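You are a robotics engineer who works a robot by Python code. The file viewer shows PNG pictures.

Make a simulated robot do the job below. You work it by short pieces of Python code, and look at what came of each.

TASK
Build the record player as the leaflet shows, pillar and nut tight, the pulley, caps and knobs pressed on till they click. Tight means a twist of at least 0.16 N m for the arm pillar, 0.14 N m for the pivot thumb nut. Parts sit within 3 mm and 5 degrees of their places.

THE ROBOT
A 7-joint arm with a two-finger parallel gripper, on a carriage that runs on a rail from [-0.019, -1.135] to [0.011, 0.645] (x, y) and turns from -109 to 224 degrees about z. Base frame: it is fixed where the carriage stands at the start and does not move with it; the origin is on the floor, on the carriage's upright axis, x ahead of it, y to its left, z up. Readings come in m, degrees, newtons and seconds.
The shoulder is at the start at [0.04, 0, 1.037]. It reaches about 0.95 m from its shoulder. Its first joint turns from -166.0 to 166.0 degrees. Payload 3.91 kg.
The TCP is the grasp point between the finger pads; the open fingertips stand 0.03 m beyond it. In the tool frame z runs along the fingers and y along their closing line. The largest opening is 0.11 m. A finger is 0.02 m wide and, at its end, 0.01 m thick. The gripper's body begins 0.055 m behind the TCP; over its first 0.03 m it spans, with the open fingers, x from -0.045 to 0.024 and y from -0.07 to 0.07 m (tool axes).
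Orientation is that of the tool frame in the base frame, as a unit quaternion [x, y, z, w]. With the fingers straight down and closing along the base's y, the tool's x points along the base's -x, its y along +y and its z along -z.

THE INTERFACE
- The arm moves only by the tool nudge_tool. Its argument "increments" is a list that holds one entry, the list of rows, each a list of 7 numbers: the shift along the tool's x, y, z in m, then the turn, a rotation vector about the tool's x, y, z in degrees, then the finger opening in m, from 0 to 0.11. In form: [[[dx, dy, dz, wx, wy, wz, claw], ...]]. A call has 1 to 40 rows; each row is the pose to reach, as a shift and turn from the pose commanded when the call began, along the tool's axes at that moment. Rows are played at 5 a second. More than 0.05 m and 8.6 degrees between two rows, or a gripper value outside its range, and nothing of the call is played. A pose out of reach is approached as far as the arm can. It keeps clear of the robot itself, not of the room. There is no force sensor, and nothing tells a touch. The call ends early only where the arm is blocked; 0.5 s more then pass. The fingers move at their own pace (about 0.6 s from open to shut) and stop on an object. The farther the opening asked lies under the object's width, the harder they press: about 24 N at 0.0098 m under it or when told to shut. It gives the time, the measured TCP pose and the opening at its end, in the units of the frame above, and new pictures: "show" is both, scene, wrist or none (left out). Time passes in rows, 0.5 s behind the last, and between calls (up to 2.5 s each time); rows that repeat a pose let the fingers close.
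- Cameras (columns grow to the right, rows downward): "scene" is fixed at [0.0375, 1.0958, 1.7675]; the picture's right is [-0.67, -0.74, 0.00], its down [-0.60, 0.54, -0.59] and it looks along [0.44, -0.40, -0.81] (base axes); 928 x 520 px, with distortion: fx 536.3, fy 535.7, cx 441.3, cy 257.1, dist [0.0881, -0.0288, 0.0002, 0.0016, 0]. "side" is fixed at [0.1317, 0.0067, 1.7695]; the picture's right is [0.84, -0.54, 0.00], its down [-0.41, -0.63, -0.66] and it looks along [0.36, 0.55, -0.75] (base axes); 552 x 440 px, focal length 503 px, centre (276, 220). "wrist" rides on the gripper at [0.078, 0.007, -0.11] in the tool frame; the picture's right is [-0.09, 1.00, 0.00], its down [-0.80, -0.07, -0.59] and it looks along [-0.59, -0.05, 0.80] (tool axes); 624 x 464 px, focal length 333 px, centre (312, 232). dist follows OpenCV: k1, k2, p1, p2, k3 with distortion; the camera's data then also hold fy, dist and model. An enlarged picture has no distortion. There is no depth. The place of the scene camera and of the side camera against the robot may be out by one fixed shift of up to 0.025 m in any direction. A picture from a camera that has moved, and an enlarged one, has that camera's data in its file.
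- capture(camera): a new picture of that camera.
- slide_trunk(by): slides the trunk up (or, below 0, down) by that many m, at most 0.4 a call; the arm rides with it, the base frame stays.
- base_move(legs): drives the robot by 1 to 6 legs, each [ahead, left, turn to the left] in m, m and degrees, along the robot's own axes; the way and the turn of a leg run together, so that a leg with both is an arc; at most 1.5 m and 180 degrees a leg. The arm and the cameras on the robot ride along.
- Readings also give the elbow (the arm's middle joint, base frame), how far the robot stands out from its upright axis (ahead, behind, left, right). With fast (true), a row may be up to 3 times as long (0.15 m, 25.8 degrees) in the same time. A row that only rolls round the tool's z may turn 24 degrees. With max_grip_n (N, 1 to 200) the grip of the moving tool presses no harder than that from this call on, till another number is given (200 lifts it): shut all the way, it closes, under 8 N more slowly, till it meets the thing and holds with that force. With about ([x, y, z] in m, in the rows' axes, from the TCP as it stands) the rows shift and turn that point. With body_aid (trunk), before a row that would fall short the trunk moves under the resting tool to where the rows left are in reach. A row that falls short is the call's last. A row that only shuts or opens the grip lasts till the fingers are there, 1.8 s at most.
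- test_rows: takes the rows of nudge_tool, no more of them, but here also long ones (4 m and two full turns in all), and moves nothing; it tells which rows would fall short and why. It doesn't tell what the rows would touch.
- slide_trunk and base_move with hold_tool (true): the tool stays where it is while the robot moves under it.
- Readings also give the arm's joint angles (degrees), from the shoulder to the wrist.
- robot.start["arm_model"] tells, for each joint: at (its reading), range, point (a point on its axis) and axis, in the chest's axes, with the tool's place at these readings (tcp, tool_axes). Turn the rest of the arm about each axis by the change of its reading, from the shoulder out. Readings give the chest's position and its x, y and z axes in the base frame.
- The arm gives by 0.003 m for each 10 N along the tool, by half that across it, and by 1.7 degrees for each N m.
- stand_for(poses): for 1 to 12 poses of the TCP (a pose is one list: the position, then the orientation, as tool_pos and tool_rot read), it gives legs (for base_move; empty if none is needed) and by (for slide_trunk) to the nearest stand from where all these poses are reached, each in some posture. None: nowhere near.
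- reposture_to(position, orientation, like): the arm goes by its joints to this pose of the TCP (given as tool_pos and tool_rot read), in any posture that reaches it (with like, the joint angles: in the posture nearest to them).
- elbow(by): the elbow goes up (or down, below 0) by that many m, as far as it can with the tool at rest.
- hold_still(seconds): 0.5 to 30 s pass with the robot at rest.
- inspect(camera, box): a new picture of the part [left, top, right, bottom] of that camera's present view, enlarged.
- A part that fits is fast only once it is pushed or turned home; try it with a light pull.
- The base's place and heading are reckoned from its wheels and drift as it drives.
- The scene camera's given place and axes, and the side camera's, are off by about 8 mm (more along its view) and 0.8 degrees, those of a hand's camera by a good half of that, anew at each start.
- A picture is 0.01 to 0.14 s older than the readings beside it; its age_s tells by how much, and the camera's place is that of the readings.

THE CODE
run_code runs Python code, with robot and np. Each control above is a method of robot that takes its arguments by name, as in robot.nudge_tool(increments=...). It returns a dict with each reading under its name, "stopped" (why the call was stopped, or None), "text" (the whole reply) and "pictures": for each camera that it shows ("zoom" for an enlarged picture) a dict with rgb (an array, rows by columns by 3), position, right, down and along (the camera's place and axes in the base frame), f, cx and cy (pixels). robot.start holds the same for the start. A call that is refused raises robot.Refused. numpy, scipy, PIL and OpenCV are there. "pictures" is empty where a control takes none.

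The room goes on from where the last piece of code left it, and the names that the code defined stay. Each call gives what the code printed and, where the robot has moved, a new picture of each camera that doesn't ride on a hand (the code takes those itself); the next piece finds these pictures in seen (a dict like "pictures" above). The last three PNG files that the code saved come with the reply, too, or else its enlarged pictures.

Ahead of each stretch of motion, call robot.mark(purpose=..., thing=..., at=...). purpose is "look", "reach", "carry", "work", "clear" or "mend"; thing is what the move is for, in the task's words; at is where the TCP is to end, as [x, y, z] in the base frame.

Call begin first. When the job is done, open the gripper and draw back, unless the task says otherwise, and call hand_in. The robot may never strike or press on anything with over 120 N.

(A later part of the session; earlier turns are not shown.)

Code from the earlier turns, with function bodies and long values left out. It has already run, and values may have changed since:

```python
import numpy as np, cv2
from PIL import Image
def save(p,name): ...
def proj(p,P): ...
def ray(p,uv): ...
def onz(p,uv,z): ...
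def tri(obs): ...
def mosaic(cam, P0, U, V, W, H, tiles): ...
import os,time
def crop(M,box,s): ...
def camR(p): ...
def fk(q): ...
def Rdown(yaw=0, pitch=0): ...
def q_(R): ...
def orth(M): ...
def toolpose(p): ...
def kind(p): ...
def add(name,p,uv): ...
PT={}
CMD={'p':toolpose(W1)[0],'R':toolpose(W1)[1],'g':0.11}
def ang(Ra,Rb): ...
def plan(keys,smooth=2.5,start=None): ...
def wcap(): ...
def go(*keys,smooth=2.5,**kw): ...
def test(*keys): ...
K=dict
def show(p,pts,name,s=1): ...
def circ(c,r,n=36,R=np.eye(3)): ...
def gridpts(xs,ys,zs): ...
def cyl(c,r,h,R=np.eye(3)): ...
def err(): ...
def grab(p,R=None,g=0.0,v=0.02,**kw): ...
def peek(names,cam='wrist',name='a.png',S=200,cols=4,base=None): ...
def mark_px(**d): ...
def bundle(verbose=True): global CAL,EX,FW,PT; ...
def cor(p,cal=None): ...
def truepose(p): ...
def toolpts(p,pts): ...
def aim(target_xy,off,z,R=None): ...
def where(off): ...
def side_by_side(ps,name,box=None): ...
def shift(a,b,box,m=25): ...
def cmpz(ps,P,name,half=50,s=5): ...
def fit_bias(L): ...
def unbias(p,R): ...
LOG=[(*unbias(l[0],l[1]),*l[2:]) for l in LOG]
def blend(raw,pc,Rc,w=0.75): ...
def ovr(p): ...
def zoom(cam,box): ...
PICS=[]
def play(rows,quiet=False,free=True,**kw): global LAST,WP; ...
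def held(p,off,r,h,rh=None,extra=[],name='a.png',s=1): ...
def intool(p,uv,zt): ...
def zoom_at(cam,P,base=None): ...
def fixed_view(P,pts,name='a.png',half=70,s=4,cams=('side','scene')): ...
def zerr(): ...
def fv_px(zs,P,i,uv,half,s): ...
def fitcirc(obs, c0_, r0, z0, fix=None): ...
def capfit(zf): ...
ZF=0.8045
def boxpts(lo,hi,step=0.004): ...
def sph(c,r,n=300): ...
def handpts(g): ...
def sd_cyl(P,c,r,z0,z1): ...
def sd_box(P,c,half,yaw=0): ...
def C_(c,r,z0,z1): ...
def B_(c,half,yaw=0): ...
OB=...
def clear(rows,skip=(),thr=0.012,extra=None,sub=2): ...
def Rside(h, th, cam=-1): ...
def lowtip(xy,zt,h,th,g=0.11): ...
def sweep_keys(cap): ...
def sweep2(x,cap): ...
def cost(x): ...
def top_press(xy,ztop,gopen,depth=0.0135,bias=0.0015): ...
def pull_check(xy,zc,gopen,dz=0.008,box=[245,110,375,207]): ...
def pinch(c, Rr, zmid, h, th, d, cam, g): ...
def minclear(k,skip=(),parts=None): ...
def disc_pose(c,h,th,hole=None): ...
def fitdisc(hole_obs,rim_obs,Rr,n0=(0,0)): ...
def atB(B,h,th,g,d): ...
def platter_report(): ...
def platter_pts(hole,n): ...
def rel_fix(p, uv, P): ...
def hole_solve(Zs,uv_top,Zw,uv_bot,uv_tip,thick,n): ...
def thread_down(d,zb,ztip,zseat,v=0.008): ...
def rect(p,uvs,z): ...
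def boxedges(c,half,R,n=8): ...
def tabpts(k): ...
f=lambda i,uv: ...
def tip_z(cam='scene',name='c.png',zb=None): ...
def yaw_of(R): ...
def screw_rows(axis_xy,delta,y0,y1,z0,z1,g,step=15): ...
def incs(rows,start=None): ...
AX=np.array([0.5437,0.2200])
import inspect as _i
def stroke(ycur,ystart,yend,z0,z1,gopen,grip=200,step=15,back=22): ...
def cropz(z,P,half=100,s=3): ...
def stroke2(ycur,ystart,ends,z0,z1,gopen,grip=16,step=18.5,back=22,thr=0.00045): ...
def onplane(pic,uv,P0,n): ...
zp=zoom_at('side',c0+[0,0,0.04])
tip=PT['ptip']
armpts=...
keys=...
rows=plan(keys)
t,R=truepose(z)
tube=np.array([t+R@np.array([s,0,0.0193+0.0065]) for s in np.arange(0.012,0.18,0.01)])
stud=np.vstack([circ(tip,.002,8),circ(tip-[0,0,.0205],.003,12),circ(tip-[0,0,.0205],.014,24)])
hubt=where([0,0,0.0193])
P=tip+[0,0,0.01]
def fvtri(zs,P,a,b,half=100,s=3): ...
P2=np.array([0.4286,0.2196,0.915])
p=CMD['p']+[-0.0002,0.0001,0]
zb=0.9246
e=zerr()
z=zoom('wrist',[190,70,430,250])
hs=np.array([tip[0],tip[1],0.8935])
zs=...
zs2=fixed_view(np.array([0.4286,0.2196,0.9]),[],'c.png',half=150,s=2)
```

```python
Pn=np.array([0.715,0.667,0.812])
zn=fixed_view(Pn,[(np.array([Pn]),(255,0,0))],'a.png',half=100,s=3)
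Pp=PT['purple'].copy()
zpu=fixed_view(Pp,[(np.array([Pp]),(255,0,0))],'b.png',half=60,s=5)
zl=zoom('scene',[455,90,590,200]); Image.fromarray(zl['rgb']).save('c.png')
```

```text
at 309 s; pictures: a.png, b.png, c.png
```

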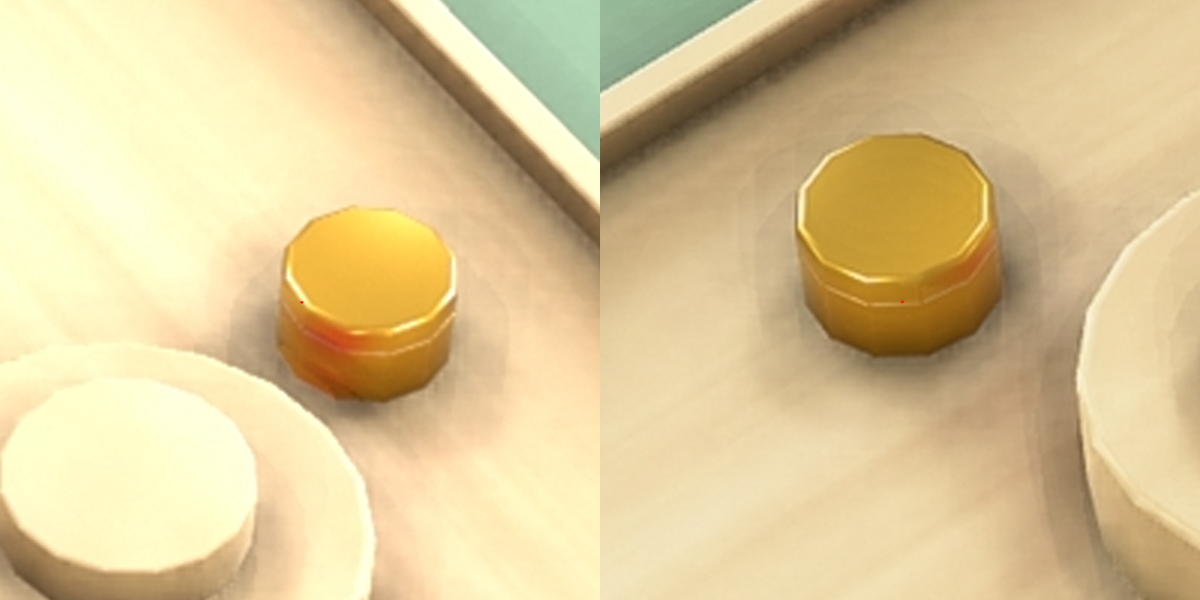

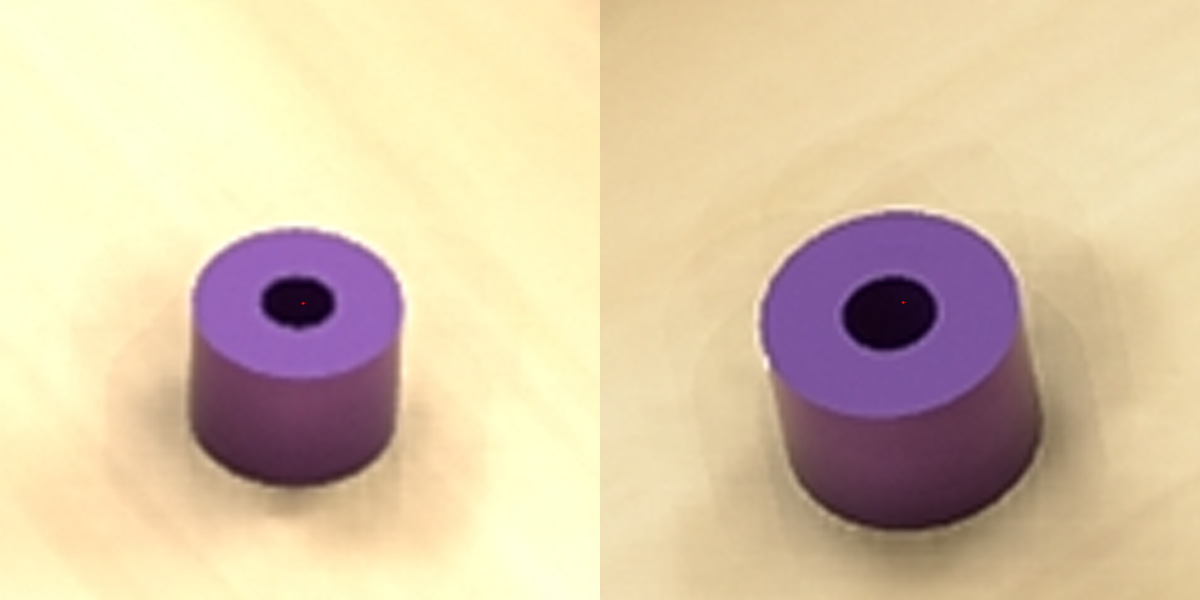

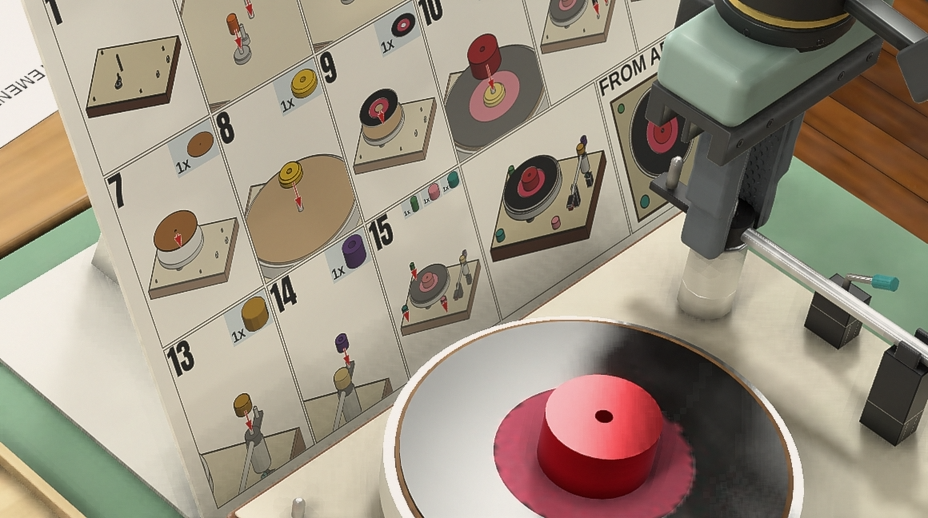

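```python
r=fvtri(zn,Pn,(370,268),(896,206)); print(r); NT=r[0]
bot=[(830,335),(876,355),(925,353),(972,335),(1002,298)]
for uv in bot:
    Q=onz(cor(zn[1]),fv_px(zn,Pn,1,uv,100,3),ZF); d=Q-NT; print(np.round(np.hypot(d[0],d[1]),4),np.round(np.degrees(np.arctan2(d[1],d[0]))%30,1))
seam=[(868,303),(920,302),(826,285)]
for uv in seam:
    for zz in (NT[2]-0.004,):
        Q=onz(cor(zn[1]),fv_px(zn,Pn,1,uv,100,3),zz); d=Q-NT; print('seam',np.round(np.hypot(d[0],d[1]),4),np.round(np.degrees(np.arctan2(d[1],d[0]))%30,1))
top=[(878,135),(925,133),(968,152),(993,188),(993,230),(800,228),(800,185),(830,152)]
for uv in top:
    Q=onz(cor(zn[1]),fv_px(zn,Pn,1,uv,100,3),NT[2]-0.0005); d=Q-NT; print('top',np.round(np.hypot(d[0],d[1]),4),np.round(np.degrees(np.arctan2(d[1],d[0]))%30,1))
print('purple',fvtri(zpu,Pp,(298,302),(890,313),60,5))
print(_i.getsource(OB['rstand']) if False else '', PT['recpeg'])
for n in ['rstand','rpeg','nut','leaflet']:
    print(n,OB[n](np.array([NT])))
```

```text
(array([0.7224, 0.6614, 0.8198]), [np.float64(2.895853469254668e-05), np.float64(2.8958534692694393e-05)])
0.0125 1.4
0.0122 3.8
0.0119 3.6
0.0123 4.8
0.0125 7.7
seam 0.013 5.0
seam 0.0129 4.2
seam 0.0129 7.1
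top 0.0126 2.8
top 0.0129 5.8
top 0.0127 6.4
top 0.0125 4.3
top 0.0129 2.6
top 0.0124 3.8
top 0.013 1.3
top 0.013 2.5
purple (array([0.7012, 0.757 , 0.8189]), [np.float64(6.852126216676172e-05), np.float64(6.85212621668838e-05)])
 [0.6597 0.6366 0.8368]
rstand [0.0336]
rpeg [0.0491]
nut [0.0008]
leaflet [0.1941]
at 309 s; pictures: none, as the robot has not moved
```

```python
for i,L in enumerate(LOG[-32:]):
    yaw=np.degrees(np.arctan2(-L[1][1,0],-L[1][0,0]))
    print(i,np.round(L[0],4),round(yaw),np.round((L[2]-L[0])*1000,1),np.round((L[4]-L[0])*1000,1))
```

```text
0 [0.3874 0.5813 0.9   ] 54 [-0.6  2.   0.7] [0.1 1.8 1.7]
1 [0.3881 0.5787 0.8452] 54 [-0.5  1.8  0.9] [0.8 2.6 0.8]
2 [0.4891 0.1884 0.9095] 0 [0.5 0.7 1.3] [0.8 1.5 1.6]
3 [0.4879 0.1891 0.898 ] 0 [0.7 0.1 0.9] [0.8 0.4 1.5]
4 [0.4879 0.1891 0.8872] 0 [ 0.9 -1.1  2.9] [-0.2 -0.5  3.5]
5 [0.4879 0.1891 0.9372] 0 [ 0.9 -1.1  1.8] [-0.5 -0.9  2.6]
6 [0.4476 1.1408 0.92  ] 90 [ 0.7 -0.4  1.2] [ 0.4 -0.6  1.2]
7 [0.4475 1.1414 0.851 ] 105 [-0.9  0.8 -1.3] [-0.5  0.2 -1.1]
8 [0.544  0.2197 0.9165] 145 [ 0.4  0.8 -0.1] [0.4 1.  0.6]
9 [0.5423 0.222  0.9085] 145 [0.5 0.5 1. ] [0.5 0.  0.4]
10 [0.5423 0.2223 0.8995] 145 [-1.1  0.5  6.3] [-1.2 -0.7  5.2]
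11 [0.5435 0.2224 0.9018] 55 [ 1.3 -0.4  0.2] [ 1.2 -0.   1.1]
12 [0.5435 0.2224 0.8958] 55 [ 2.3 -0.5  2.1] [ 1.4 -1.4  2.5]
13 [0.5427 0.2214 0.8936] -170 [-0.8 -1.3  3.6] [-1.  -1.   3.9]
14 [0.5437 0.22   0.8965] 160 [-1.3  1.  -0.5] [-1.   0.6  0.1]
15 [0.5437 0.22   0.8938] -170 [-0.6 -1.5  1.1] [-1.1  0.6  1.8]
16 [0.5437 0.22   0.895 ] 160 [1.  0.6 1.3] [1.3 0.2 1.6]
17 [0.5437 0.22   0.8925] -170 [1.2 2.  1.5] [1.5 0.7 2.4]
18 [0.5437 0.22   0.8925] 175 [ 0.8 -0.   2.4] [1.4 0.5 2.4]
19 [0.5437 0.22   0.894 ] 145 [0.1 1.6 0.9] [-0.1  0.7 -0.7]
20 [0.5437 0.22   0.892 ] 175 [0.6 0.1 0.9] [0.  0.2 0.8]
21 [0.5437 0.22   0.893 ] 145 [ 0.9  0.3 -1. ] [ 1.5 -0.8  0.5]
22 [0.5437 0.22   0.8923] 35 [-0.5 -0.7  0.2] [ 0.3 -0.4  0.8]
23 [0.5437 0.22   0.8917] -75 [-0.5  0.5 -0.5] [ 0.1  1.3 -0.5]
24 [0.5437 0.22   0.891 ] 175 [-1.   0.5 -0.5] [-0.2  0.   0.2]
25 [0.5437 0.22   0.891 ] 166 [-1.2  1.  -0. ] [0.  0.1 0.1]
26 [0.5001 0.8474 0.8697] -99 [-1.5  0.3  0.5] [-0.2 -0.1  1.5]
27 [0.5004 0.8492 0.837 ] -99 [ 0.2 -1.6 -1. ] [-0.3 -1.2  0.5]
28 [0.498 0.83  0.93 ] -92 [ 0.7 -0.7 -3.4] [ 0.7 -0.9 -1.6]
29 [0.5443 0.2196 0.9535] 0 [1.  0.2 0.9] [2.2 0.2 0.5]
30 [0.5441 0.2197 0.9374] 0 [0.1 1.  0. ] [0.9 0.1 1.3]
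31 [0.5441 0.2197 0.9219] 0 [ 0.  -0.6  2.5] [0.4 0.5 2.7]
at 309 s; pictures: none, as the robot has not moved
```

```python
PT['nut']=NT.copy()
def cylsdf(c,r,z0,z1):
    c=np.array(c[:2])
    def f(W):
        dr=np.linalg.norm(W[:,:2]-c,axis=1)-r; dz=np.maximum(z0-W[:,2],W[:,2]-z1)
        return np.hypot(np.maximum(dr,0),np.maximum(dz,0))+np.minimum(np.maximum(dr,dz),0)
    return f
def boxsdf(lo,hi):
    lo=np.array(lo);hi=np.array(hi)
    def f(W):
        d=np.maximum(lo-W,W-hi); return np.linalg.norm(np.maximum(d,0),axis=1)+np.minimum(d.max(1),0)
    return f
for n in ('head','tube','hub','cwpin','stud'): OB.pop(n,None)
OB['nut']=cylsdf(NT,0.0128,ZF,0.82)
OB['pillar3']=cylsdf(tip,0.0145,0.848,0.8935); OB['hub3']=cylsdf(tip,0.012,0.8935,0.9055); OB['stud3']=cylsdf(tip,0.003,0.9,0.9145)
OB['tube3']=boxsdf([0.398,0.216,0.896],[0.533,0.2232,0.903]); OB['head3']=boxsdf([0.365,0.2105,0.884],[0.399,0.2285,0.9035])
OB['tail3']=boxsdf([0.555,0.2136,0.894],[0.59,0.2256,0.9005]); OB['cwpin3']=cylsdf([0.5808,0.2196],0.003,0.9,0.916)
robot.mark(purpose='clear',thing='tonearm',at=[0.5441,0.2197,0.965])
keys=[K(g=0.04,hold=1.6),K(p=[0.5441,0.222,0.968],v=0.02),K(p=[0.60,0.46,0.985],R=Rdown(10),v=0.045),K(p=[NT[0]-0.008,NT[1]-0.008,0.925],R=Rdown(19),v=0.045),K(p=[NT[0],NT[1],0.872],v=0.02)]
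rows=plan(keys); clear(rows)
robot.mark(purpose='reach',thing='pivot thumb nut',at=[float(NT[0]),float(NT[1]),0.8375])
play(rows)
z=zoom('wrist',[190,70,430,250])
def gon(c,r,a0,n=12): return np.array([[c[0]+r*np.cos(np.radians(a0+360*i/n)),c[1]+r*np.sin(np.radians(a0+360*i/n)),c[2]] for i in range(n)])
show(z,[(np.vstack([gon(NT,.0128,4),gon([NT[0],NT[1],ZF],.0128,4),NT]),(255,0,0))],'a.png',s=2)
hs=np.array([tip[0],tip[1],0.8935]); cwp=np.array([0.5808,0.2196,0.9145])
zs=fixed_view(np.array([0.562,0.2196,0.905]),[(np.vstack([circ(hs,.012,24),circ(hs+[0,0,.012],.012,24),tip,cwp]),(0,0,255))],'b.png',half=100,s=3)
```

```text
f+/hub3 -5.8@0; f-/hub3 -5.8@0; f+/stud3 -2.7@0; f-/stud3 -2.7@0; f+/pillar3 -1.7@0; f-/pillar3 -1.7@0; f+/tube3 1.0@0; f-/tube3 1.0@0; f+/tail3 1.0@0; f-/tail3 1.0@0 | rows 20
t 313.6 cmd [0.7224 0.6614 0.872 ] cam-cmd [-0.3  1.6 -2.9] deg [-0.22 -0.04  0.1 ] read-cmd [-0.2  1.1 -2.2] gap 0.0403 q [ 18  74  50  61 -54  66  10]
at 314 s; pictures: scene, side, a.png, b.png
```

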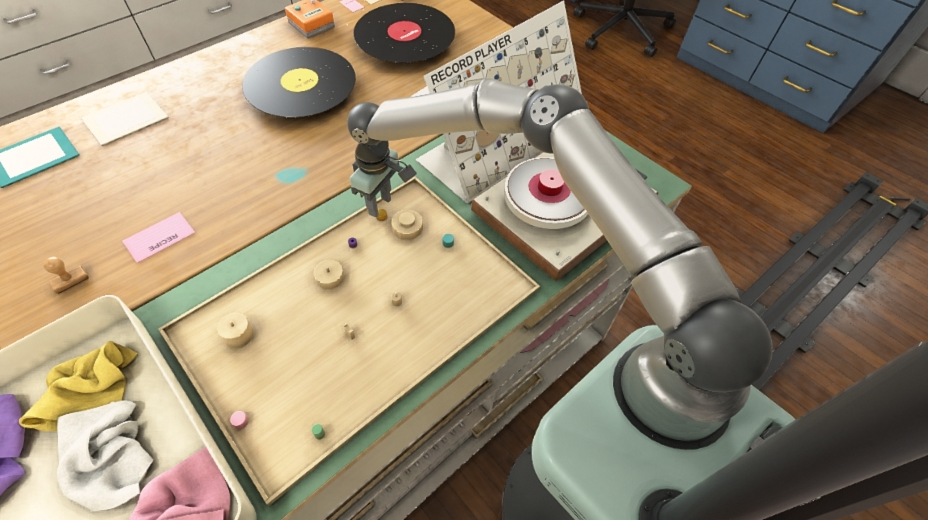

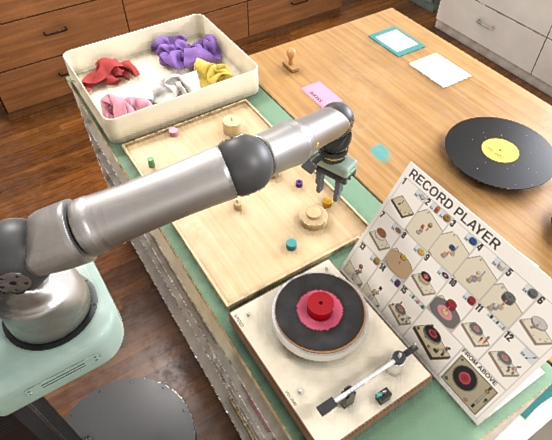

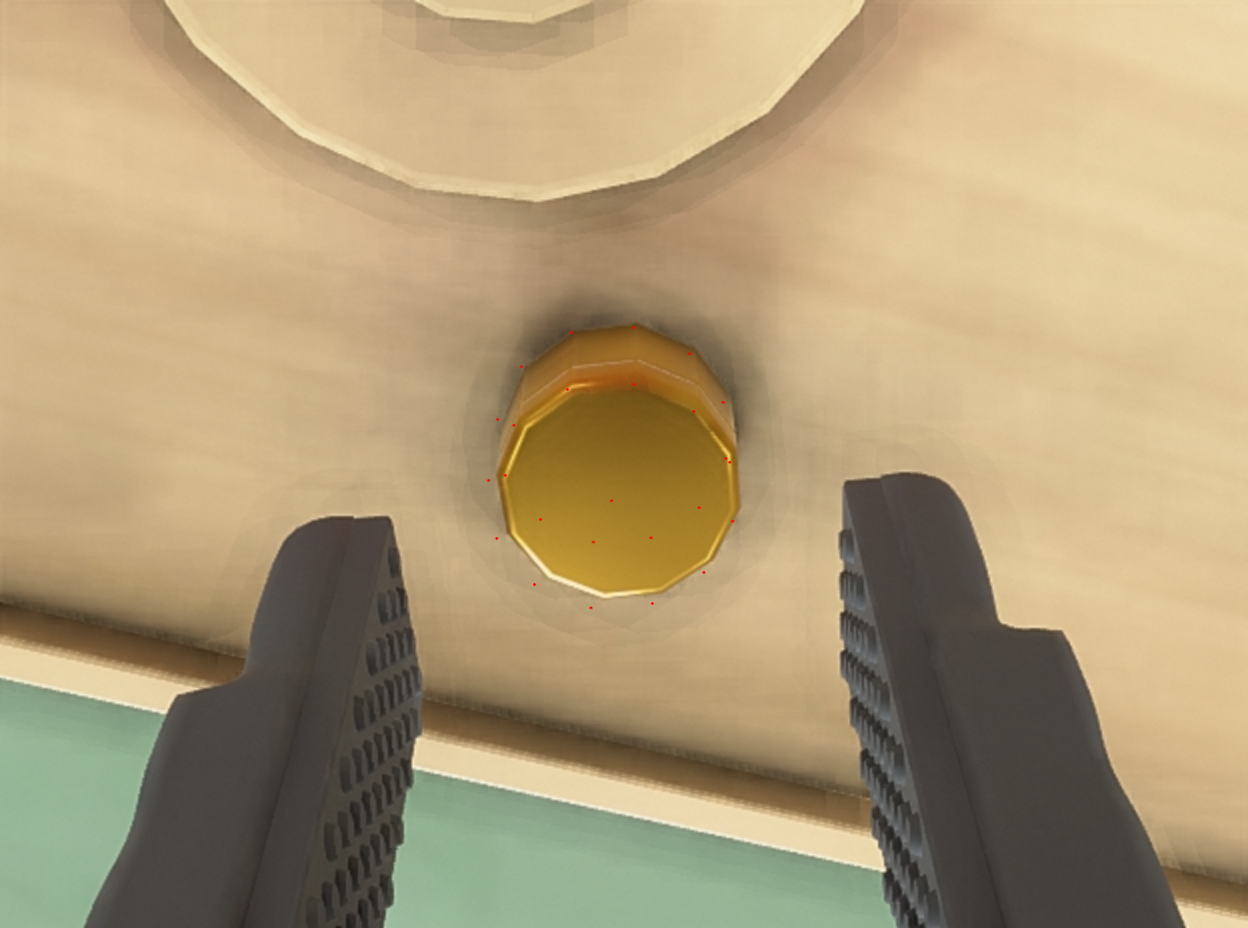

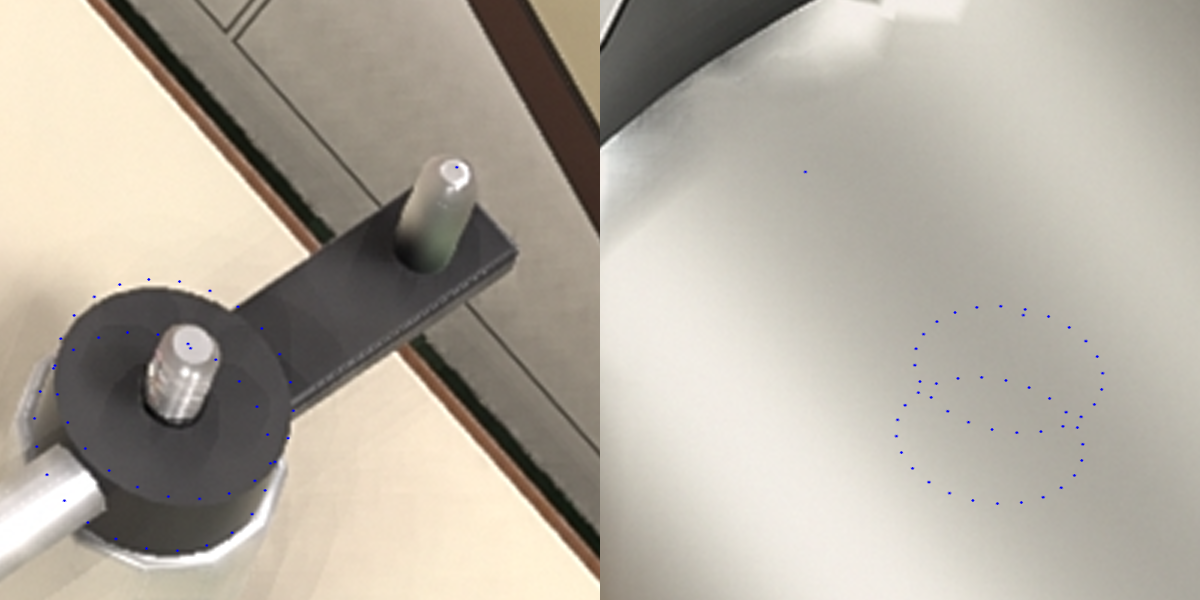

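```python
zN=z
print(len(PICS),len(LOG))
idx=[-19,-18,-17,-16,-14,-12,-11,-10,-9]
ims=[]
for i in idx:
    p=PICS[i]; L=LOG[i]; yaw=np.degrees(np.arctan2(-L[1][1,0],-L[1][0,0]))
    t,R=truepose(p)
    q=dict(p); 
    ax=np.array([t+R@np.array([x,0,-0.021]) for x in (-0.004,-0.002,0,0.002,0.004)])
    show(p,[],'t.png',s=5); im=np.array(Image.open('t.png'))
    ims.append(im[190*5:290*5,265*5:355*5]); print(i,round(yaw),np.round(L[0],4),np.round((L[4]+L[2])/2,4))
os.remove('t.png')
Image.fromarray(np.vstack([np.hstack(ims[3*j:3*j+3]) for j in range(3)])).save('a.png')
```

```text
95 114
-19 160 [0.5437 0.22   0.8965] [0.5425 0.2208 0.8963]
-18 -170 [0.5437 0.22   0.8938] [0.5429 0.2196 0.8953]
-17 160 [0.5437 0.22   0.895 ] [0.5448 0.2204 0.8965]
-16 -170 [0.5437 0.22   0.8925] [0.5451 0.2213 0.8945]
-14 145 [0.5437 0.22   0.894 ] [0.5437 0.2211 0.8941]
-12 145 [0.5437 0.22   0.893 ] [0.5449 0.2198 0.8927]
-11 35 [0.5437 0.22   0.8923] [0.5436 0.2194 0.8928]
-10 -75 [0.5437 0.22   0.8917] [0.5435 0.2209 0.8912]
-9 175 [0.5437 0.22   0.891 ] [0.5431 0.2203 0.8908]
at 314 s; pictures: a.png
```

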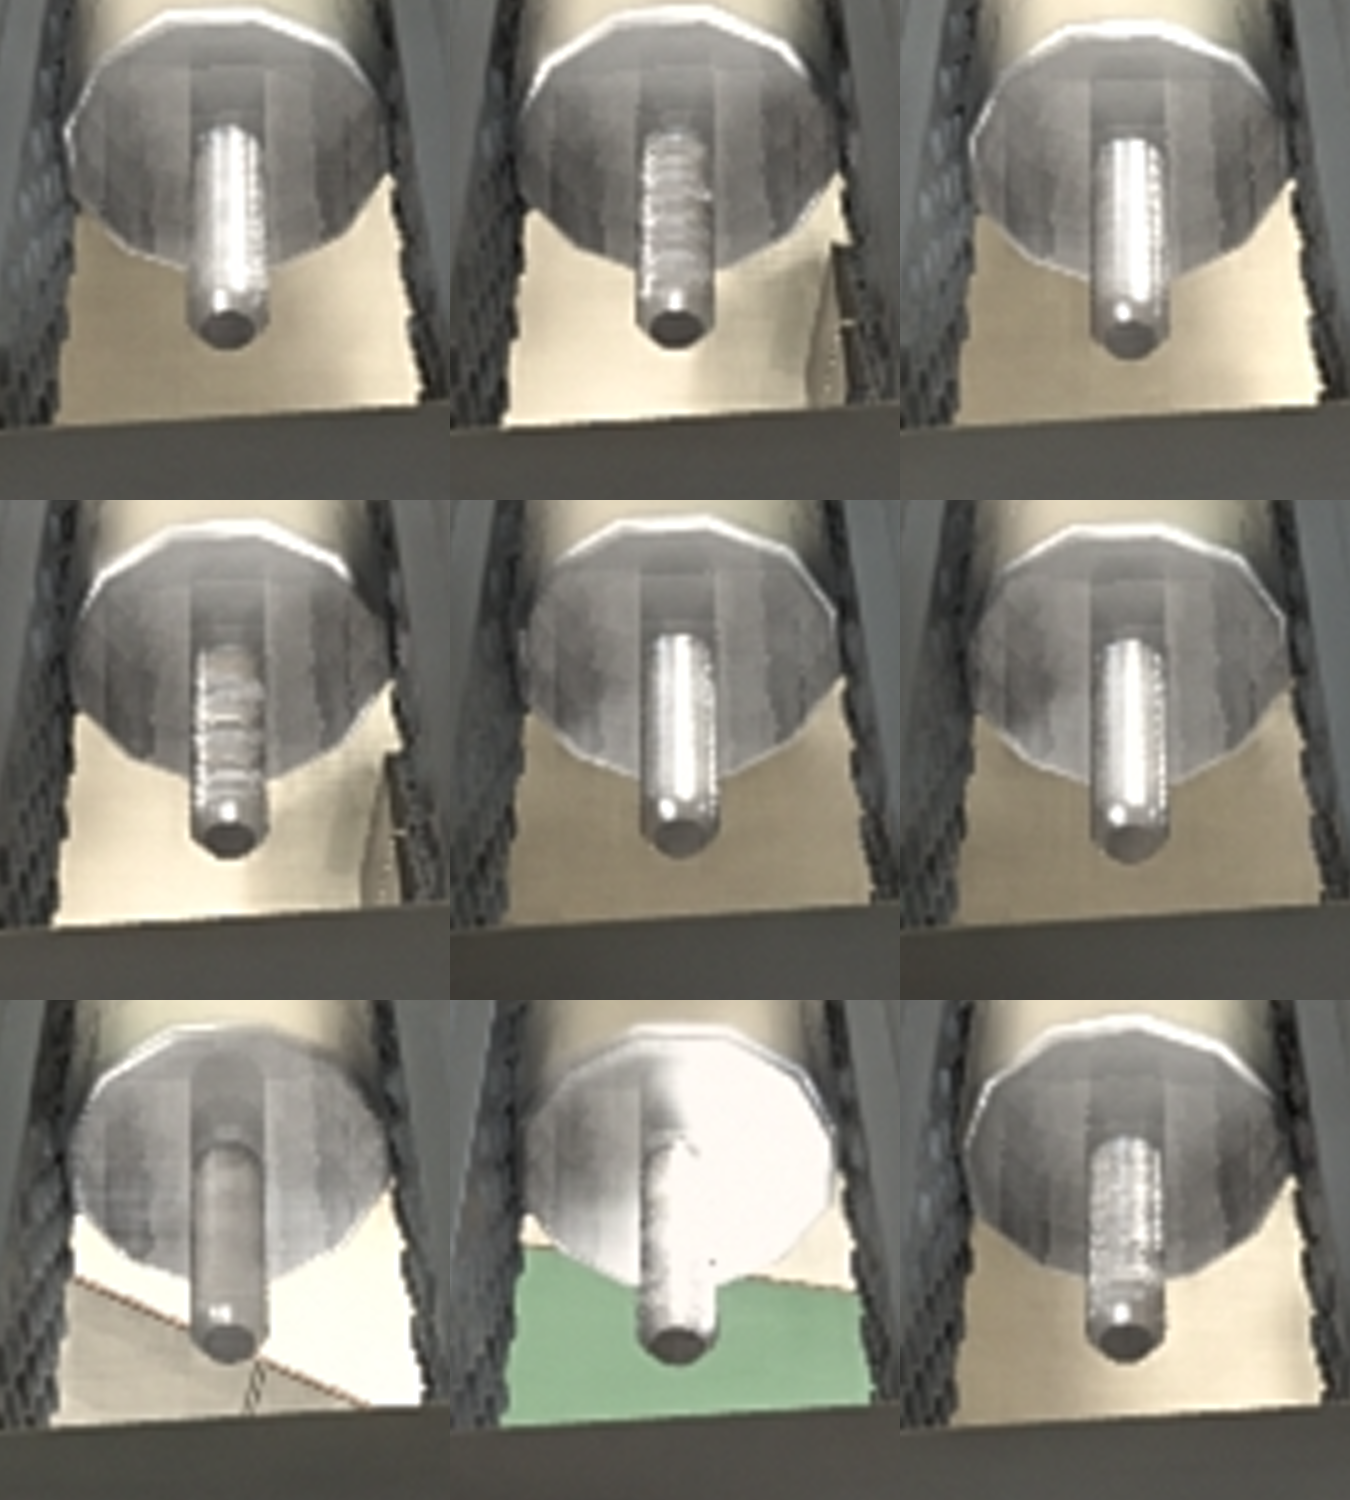

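```python
tv={-19:(328,0.8963,0.8517),-18:(327,0.8953,0.8507),-17:(338,0.8965,0.8507),-16:(337,0.8945,0.8500),-14:(337,0.8941,0.850),-12:(338,0.8927,0.849),-11:(342,0.8928,0.8487),-10:(342,0.8912,0.8484),-9:(340,0.8908,0.848)}
for i,(v,zt,zb) in tv.items():
    print(i,np.round(intool(PICS[i],(265+228/5-.4,190+v/5-.4),zt-(zb+0.0665))*1000,1))
nw=onz(cor(zN),(620/2-.25,488/2-.25),0.8198); t,R=truepose(zN); print(nw,R.T@(nw-t),t-CMD['p'])
print(tri([(cor(zN),(620/2-.25,488/2-.25)),(cor(zn[0]),fv_px(zn,Pn,0,(370,268),100,3)),(cor(zn[1]),fv_px(zn,Pn,1,(896,206),100,3))]))
for uv in [(500,478),(513,425),(738,512),(733,455),(605,597),(661,591),(549,577),(712,560)]:
    Q=onz(cor(zN),(uv[0]/2-.25,uv[1]/2-.25),0.8193); d=Q-nw; print(np.round(np.hypot(d[0],d[1]),4),np.round(np.degrees(np.arctan2(d[1],d[0]))%30,1))
```

```text
-19 [ -0.1  -0.1 -21.9]
-18 [ -0.   -0.1 -21.9]
-17 [ -2.1  -0.3 -20.7]
-16 [ -0.9  -0.2 -22. ]
-14 [ -0.6  -0.1 -22.4]
-12 [ -0.3  -0.1 -22.8]
-11 [ -1.   -0.2 -22.4]
-10 [  0.1  -0.1 -23.7]
-9 [  0.3  -0.1 -23.7]
[0.7208 0.662  0.8198] [ 0.0015 -0.0004  0.0493] [-0.0003  0.0016 -0.0029]
(array([0.7217, 0.6616, 0.8199]), [np.float64(0.000984129219864571), np.float64(0.0006268165363676521), np.float64(0.000408243446286183)])
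0.0124 10.3
0.0126 12.6
0.0126 0.9
0.012 0.9
0.0131 7.1
0.013 3.9
0.013 8.6
0.0129 3.1
at 314 s; pictures: none, as the robot has not moved
```

```python
R=CMD['R']; d=R@np.array([0.0019,-0.0003,0])
pg=np.array([CMD['p'][0]+d[0],CMD['p'][1]+d[1],0.8388])
grab(pg,R=Rdown(20),v=0.014)
z=zoom('wrist',[220,95,400,230]); zg=z
t,R=truepose(z); zt=t[2]-0.8198; print('zt',zt, LAST['tool_pos'])
held(z,[-0.0005,0,zt],0.0128,-0.0153,name='a.png',s=2)
```

```text
t 315.3 cmd [0.7207 0.6605 0.8388] cam-cmd [ 0.8 -0.4 -1.5] deg [-0.25  0.03 -0.13] read-cmd [ 0.9  1.1 -0.9] gap 0.0251 q [ 18  78  50  60 -56  64  10]
zt 0.018619542915348064 [0.7216, 0.6616, 0.8379]
at 315 s; pictures: scene, side, a.png
```

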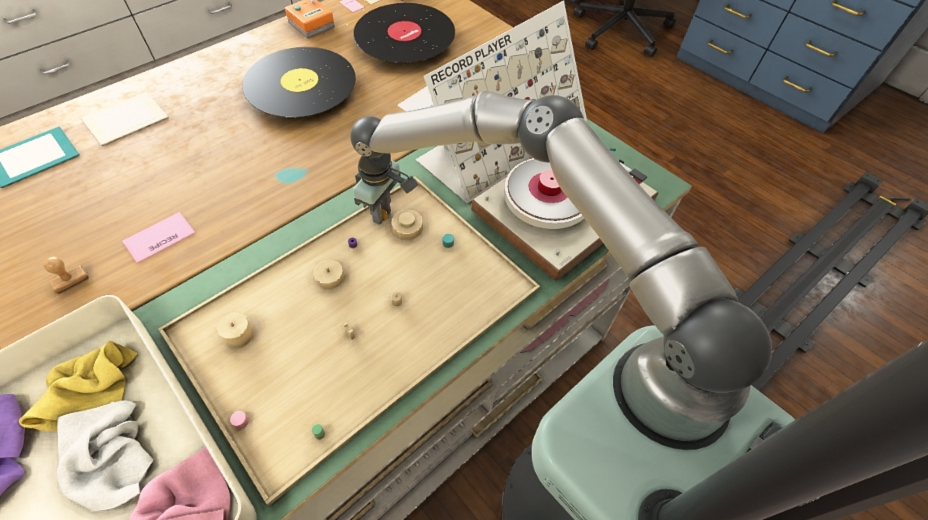

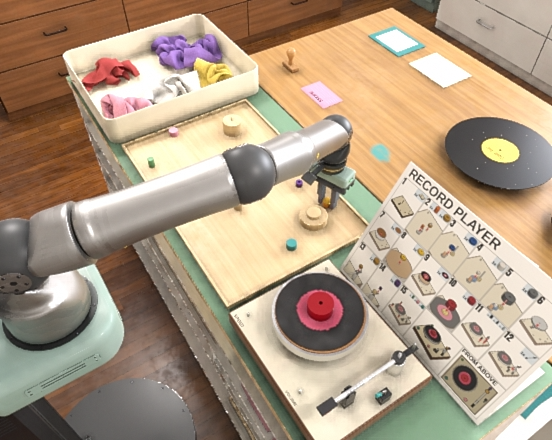

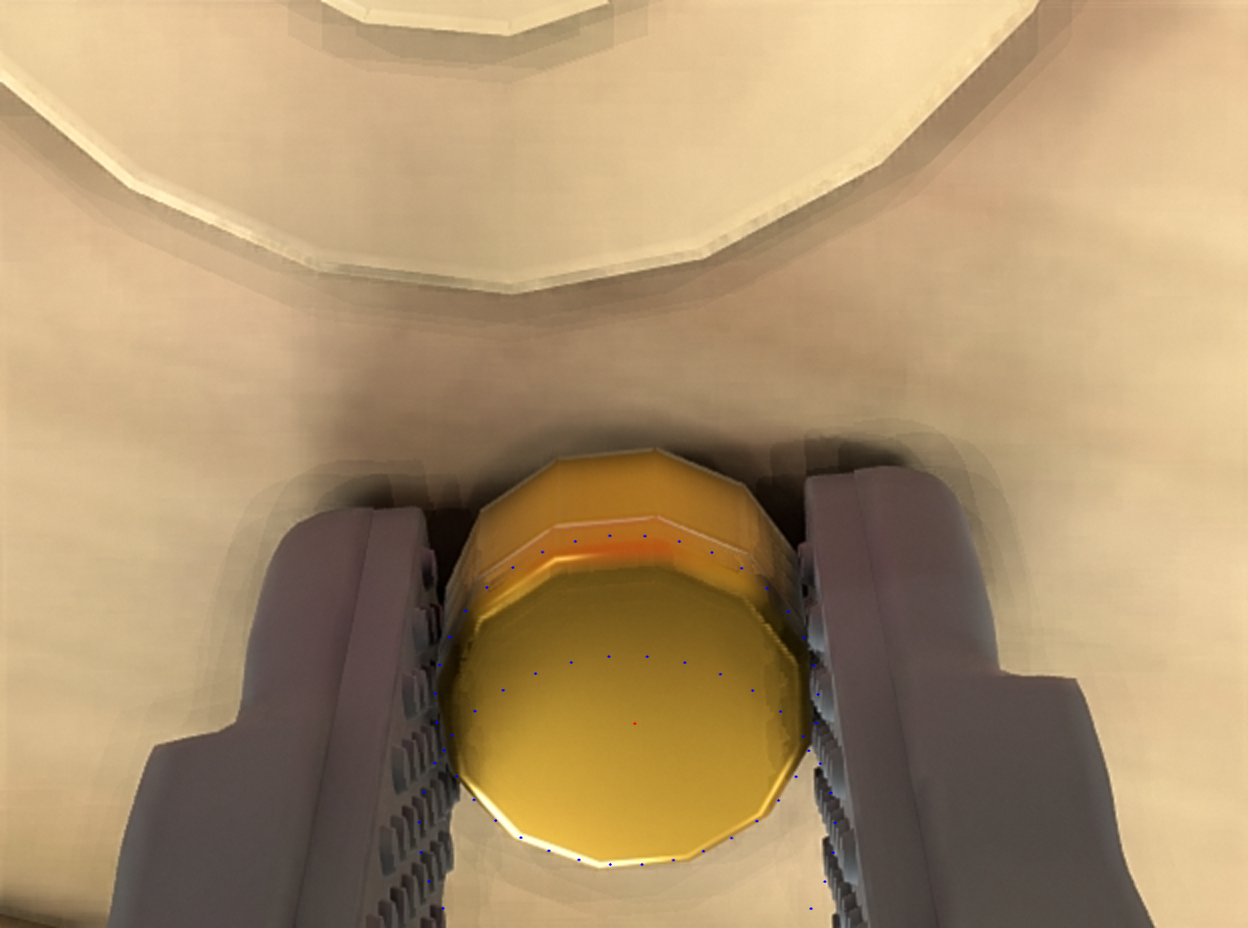

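```python
OB.pop('nut',None)
robot.mark(purpose='carry',thing='pivot thumb nut',at=[float(AX[0]),float(AX[1]),0.943])
keys=[K(p=CMD['p']+[0,0,0.04],v=0.02),K(p=[0.62,0.55,0.99],R=Rdown(70),v=0.04,w=8),K(p=[AX[0],AX[1]+0.03,0.995],R=Rdown(150),v=0.04,w=8),K(p=[AX[0],AX[1],0.9535],R=Rdown(155),v=0.014)]
rows=plan(keys); clear(rows); print(robot.test_rows(increments=incs(rows))['text'][:200])
play(rows)
z=zoom('wrist',[220,95,400,230])
hubring=np.vstack([circ(np.array([tip[0],tip[1],0.9055]),.012,24),circ(np.array([tip[0],tip[1],0.8935]),.014,24),tip])
held(z,[-0.0008,0,0.0183],0.013,0.0,name='a.png',s=2,extra=[(hubring,(255,0,0))])
nc=np.array([tip[0],tip[1],CMD['p'][2]-0.0335]); Pv=tip+[0,0,0.008]
zs=fixed_view(Pv,[(hubring,(255,0,0)),(np.vstack([circ(nc,.013,24),circ(nc+[0,0,.0153],.013,24),nc+[0,0,.0153]]),(0,0,255))],'b.png',half=100,s=3)
```

```text
f+/floor 8.5@0; f-/floor 8.5@0; f+/stud3 9.0@24; f-/stud3 9.0@24 | rows 25
every row is in reach
t 320.6 cmd [0.5437 0.22   0.9535] cam-cmd [ 0.4  3.  -1.3] deg [-0.02  0.22 -0.11] read-cmd [-0.7  1.8  0. ] gap 0.0251 q [  73   74   72   75  -70   78 -158]
at 321 s; pictures: scene, side, a.png, b.png
```

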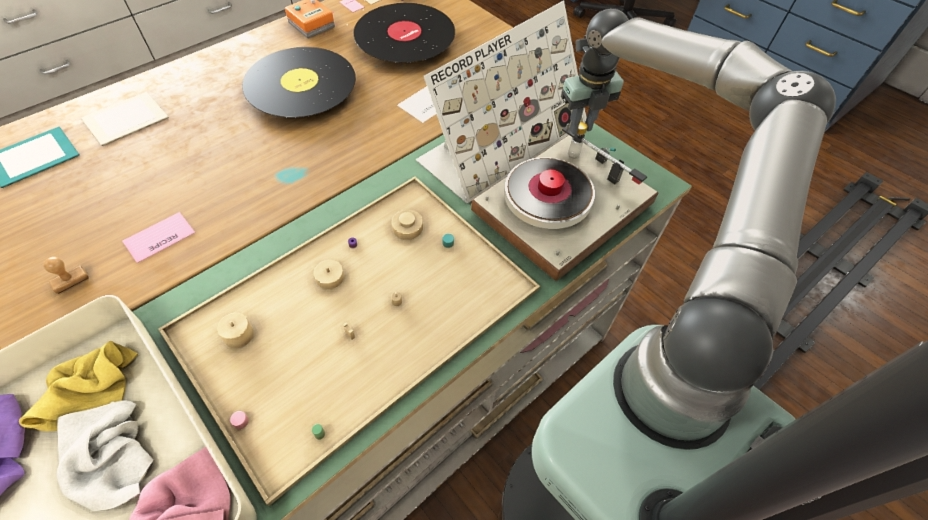

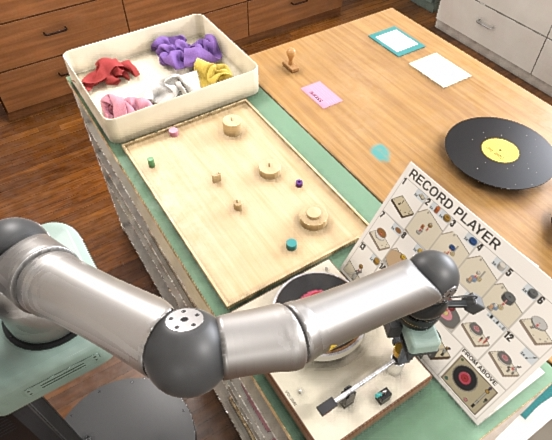

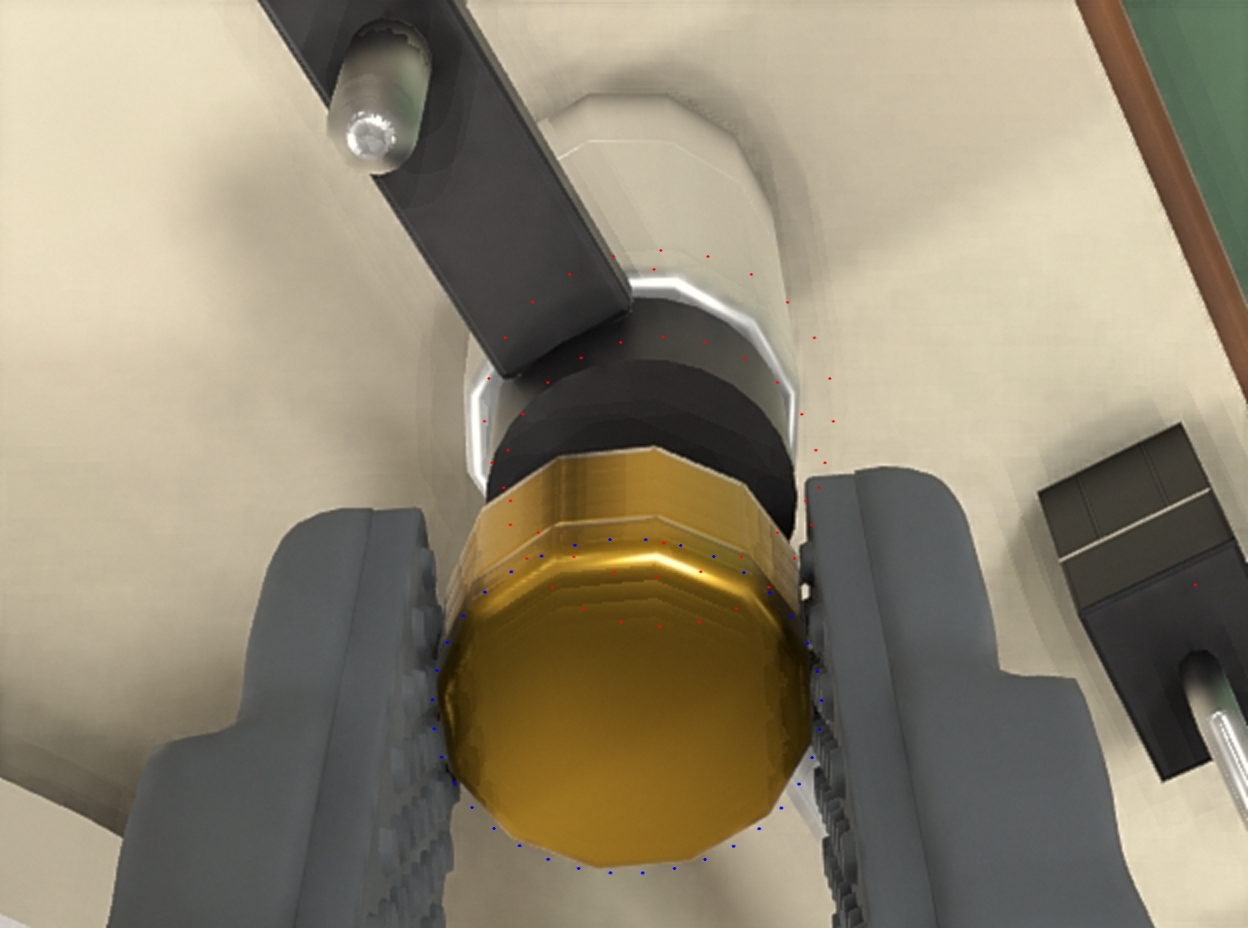

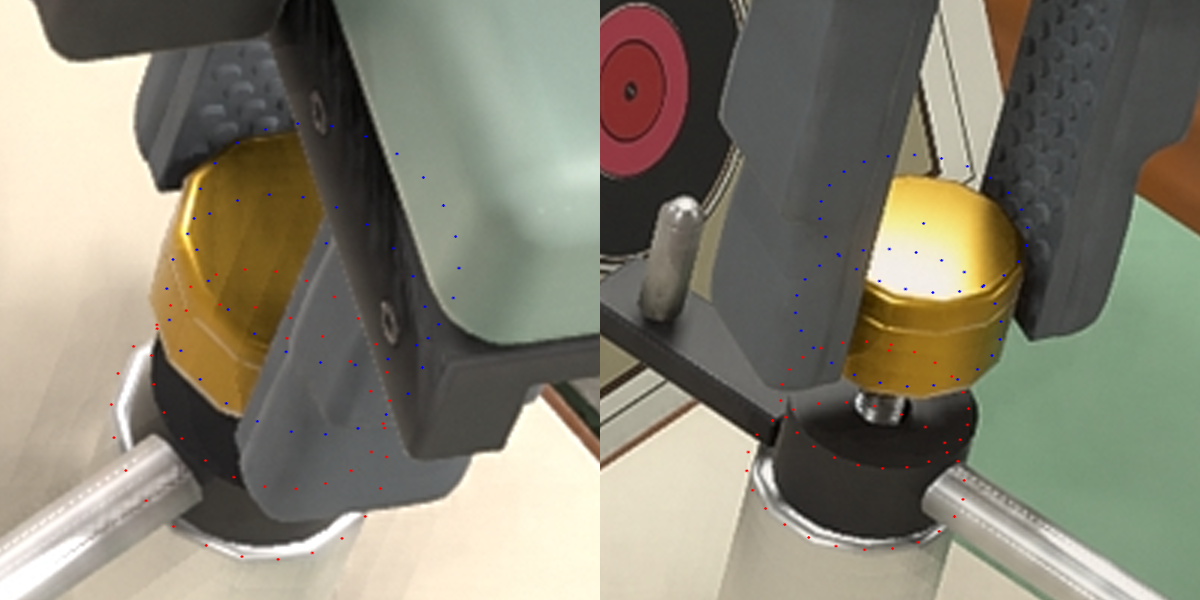

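```python
from scipy.optimize import least_squares
obs=[(0,(186,183),.0148),(0,(178,238),.0148),(0,(183,318),.0103),(0,(240,362),.0103),(0,(150,297),0),
     (1,(893,332),.0103),(1,(945,330),.0103),(1,(992,312),.0103),(1,(882,395),0),(1,(930,396),0),(1,(978,377),0),(1,(845,372),0)]
def res(x):
    out=[]
    for i,uv,h in obs:
        V=proj(cor(zs[i]),gon([x[0],x[1],x[2]+h],0.013,x[3]*1000)); q=np.array(fv_px(zs,Pv,i,uv,100,3))
        d=V-q; out+=list(d[np.argmin((d**2).sum(1))])
    return np.array(out)
f=least_squares(res,[tip[0]-0.001,tip[1]+0.001,nc[2]-0.001,0.019],x_scale=1e-3,loss='soft_l1'); print(f.x,np.round(f.fun,1))
x=f.x
pts=np.vstack([gon([x[0],x[1],x[2]+h],0.013,x[3]*1000) for h in (0,.0103,.0148)])
fixed_view(Pv,[(pts,(0,0,255))],'b.png',half=100,s=3)
# wrist view: pillar top and hub centres in the tool frame
t,R=truepose(z); 
for nm,uv,zz in [('pillar',(632,442),0.8935),('hub',(642,503),0.9055)]:
    print(nm,np.round(intool(z,(uv[0]/2-.25,uv[1]/2-.25),(x[2]+0.0335)-zz)*1000,1))
print(np.round(R.T@(np.array([tip[0]-x[0],0.2194-x[1],0]))*1000,1))
```

```text
[0.5425 0.2209 0.9206 0.0248] [-1.4 -1.7 -2.1 -0.2  2.   0.4  1.   1.1 -1.5  2.7  0.  -2.2  0.8  0.3  0.7  2.  -2.  -2.2 -0.  -0.7 -0.5  1.3 -5.1 -2.1]
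pillar [-0.7  0.6 60.6]
hub [-0.3  1.3 48.6]
[ 2.3  0.6 -0. ]
at 321 s; pictures: b.png
```

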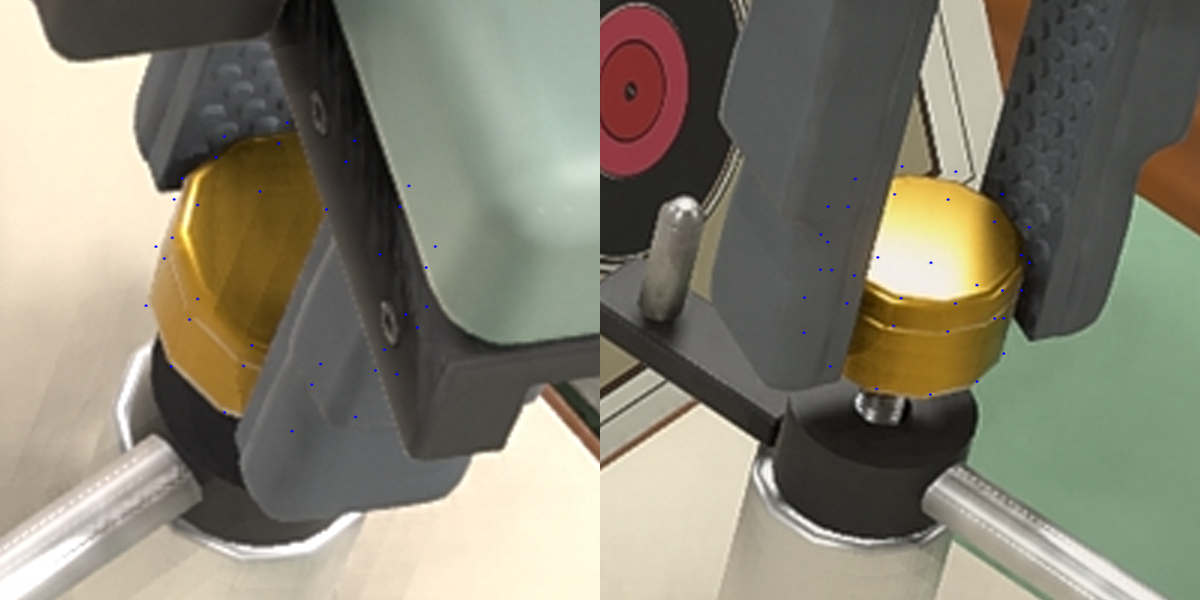

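```python
Pw=np.array([0.5435,0.2205,0.917])
for i,nm in ((0,'a.png'),(1,'b.png')):
    Image.fromarray(cropz(zs[i],Pw,85,6)).save(nm)
```

```text
at 321 s; pictures: a.png, b.png
```

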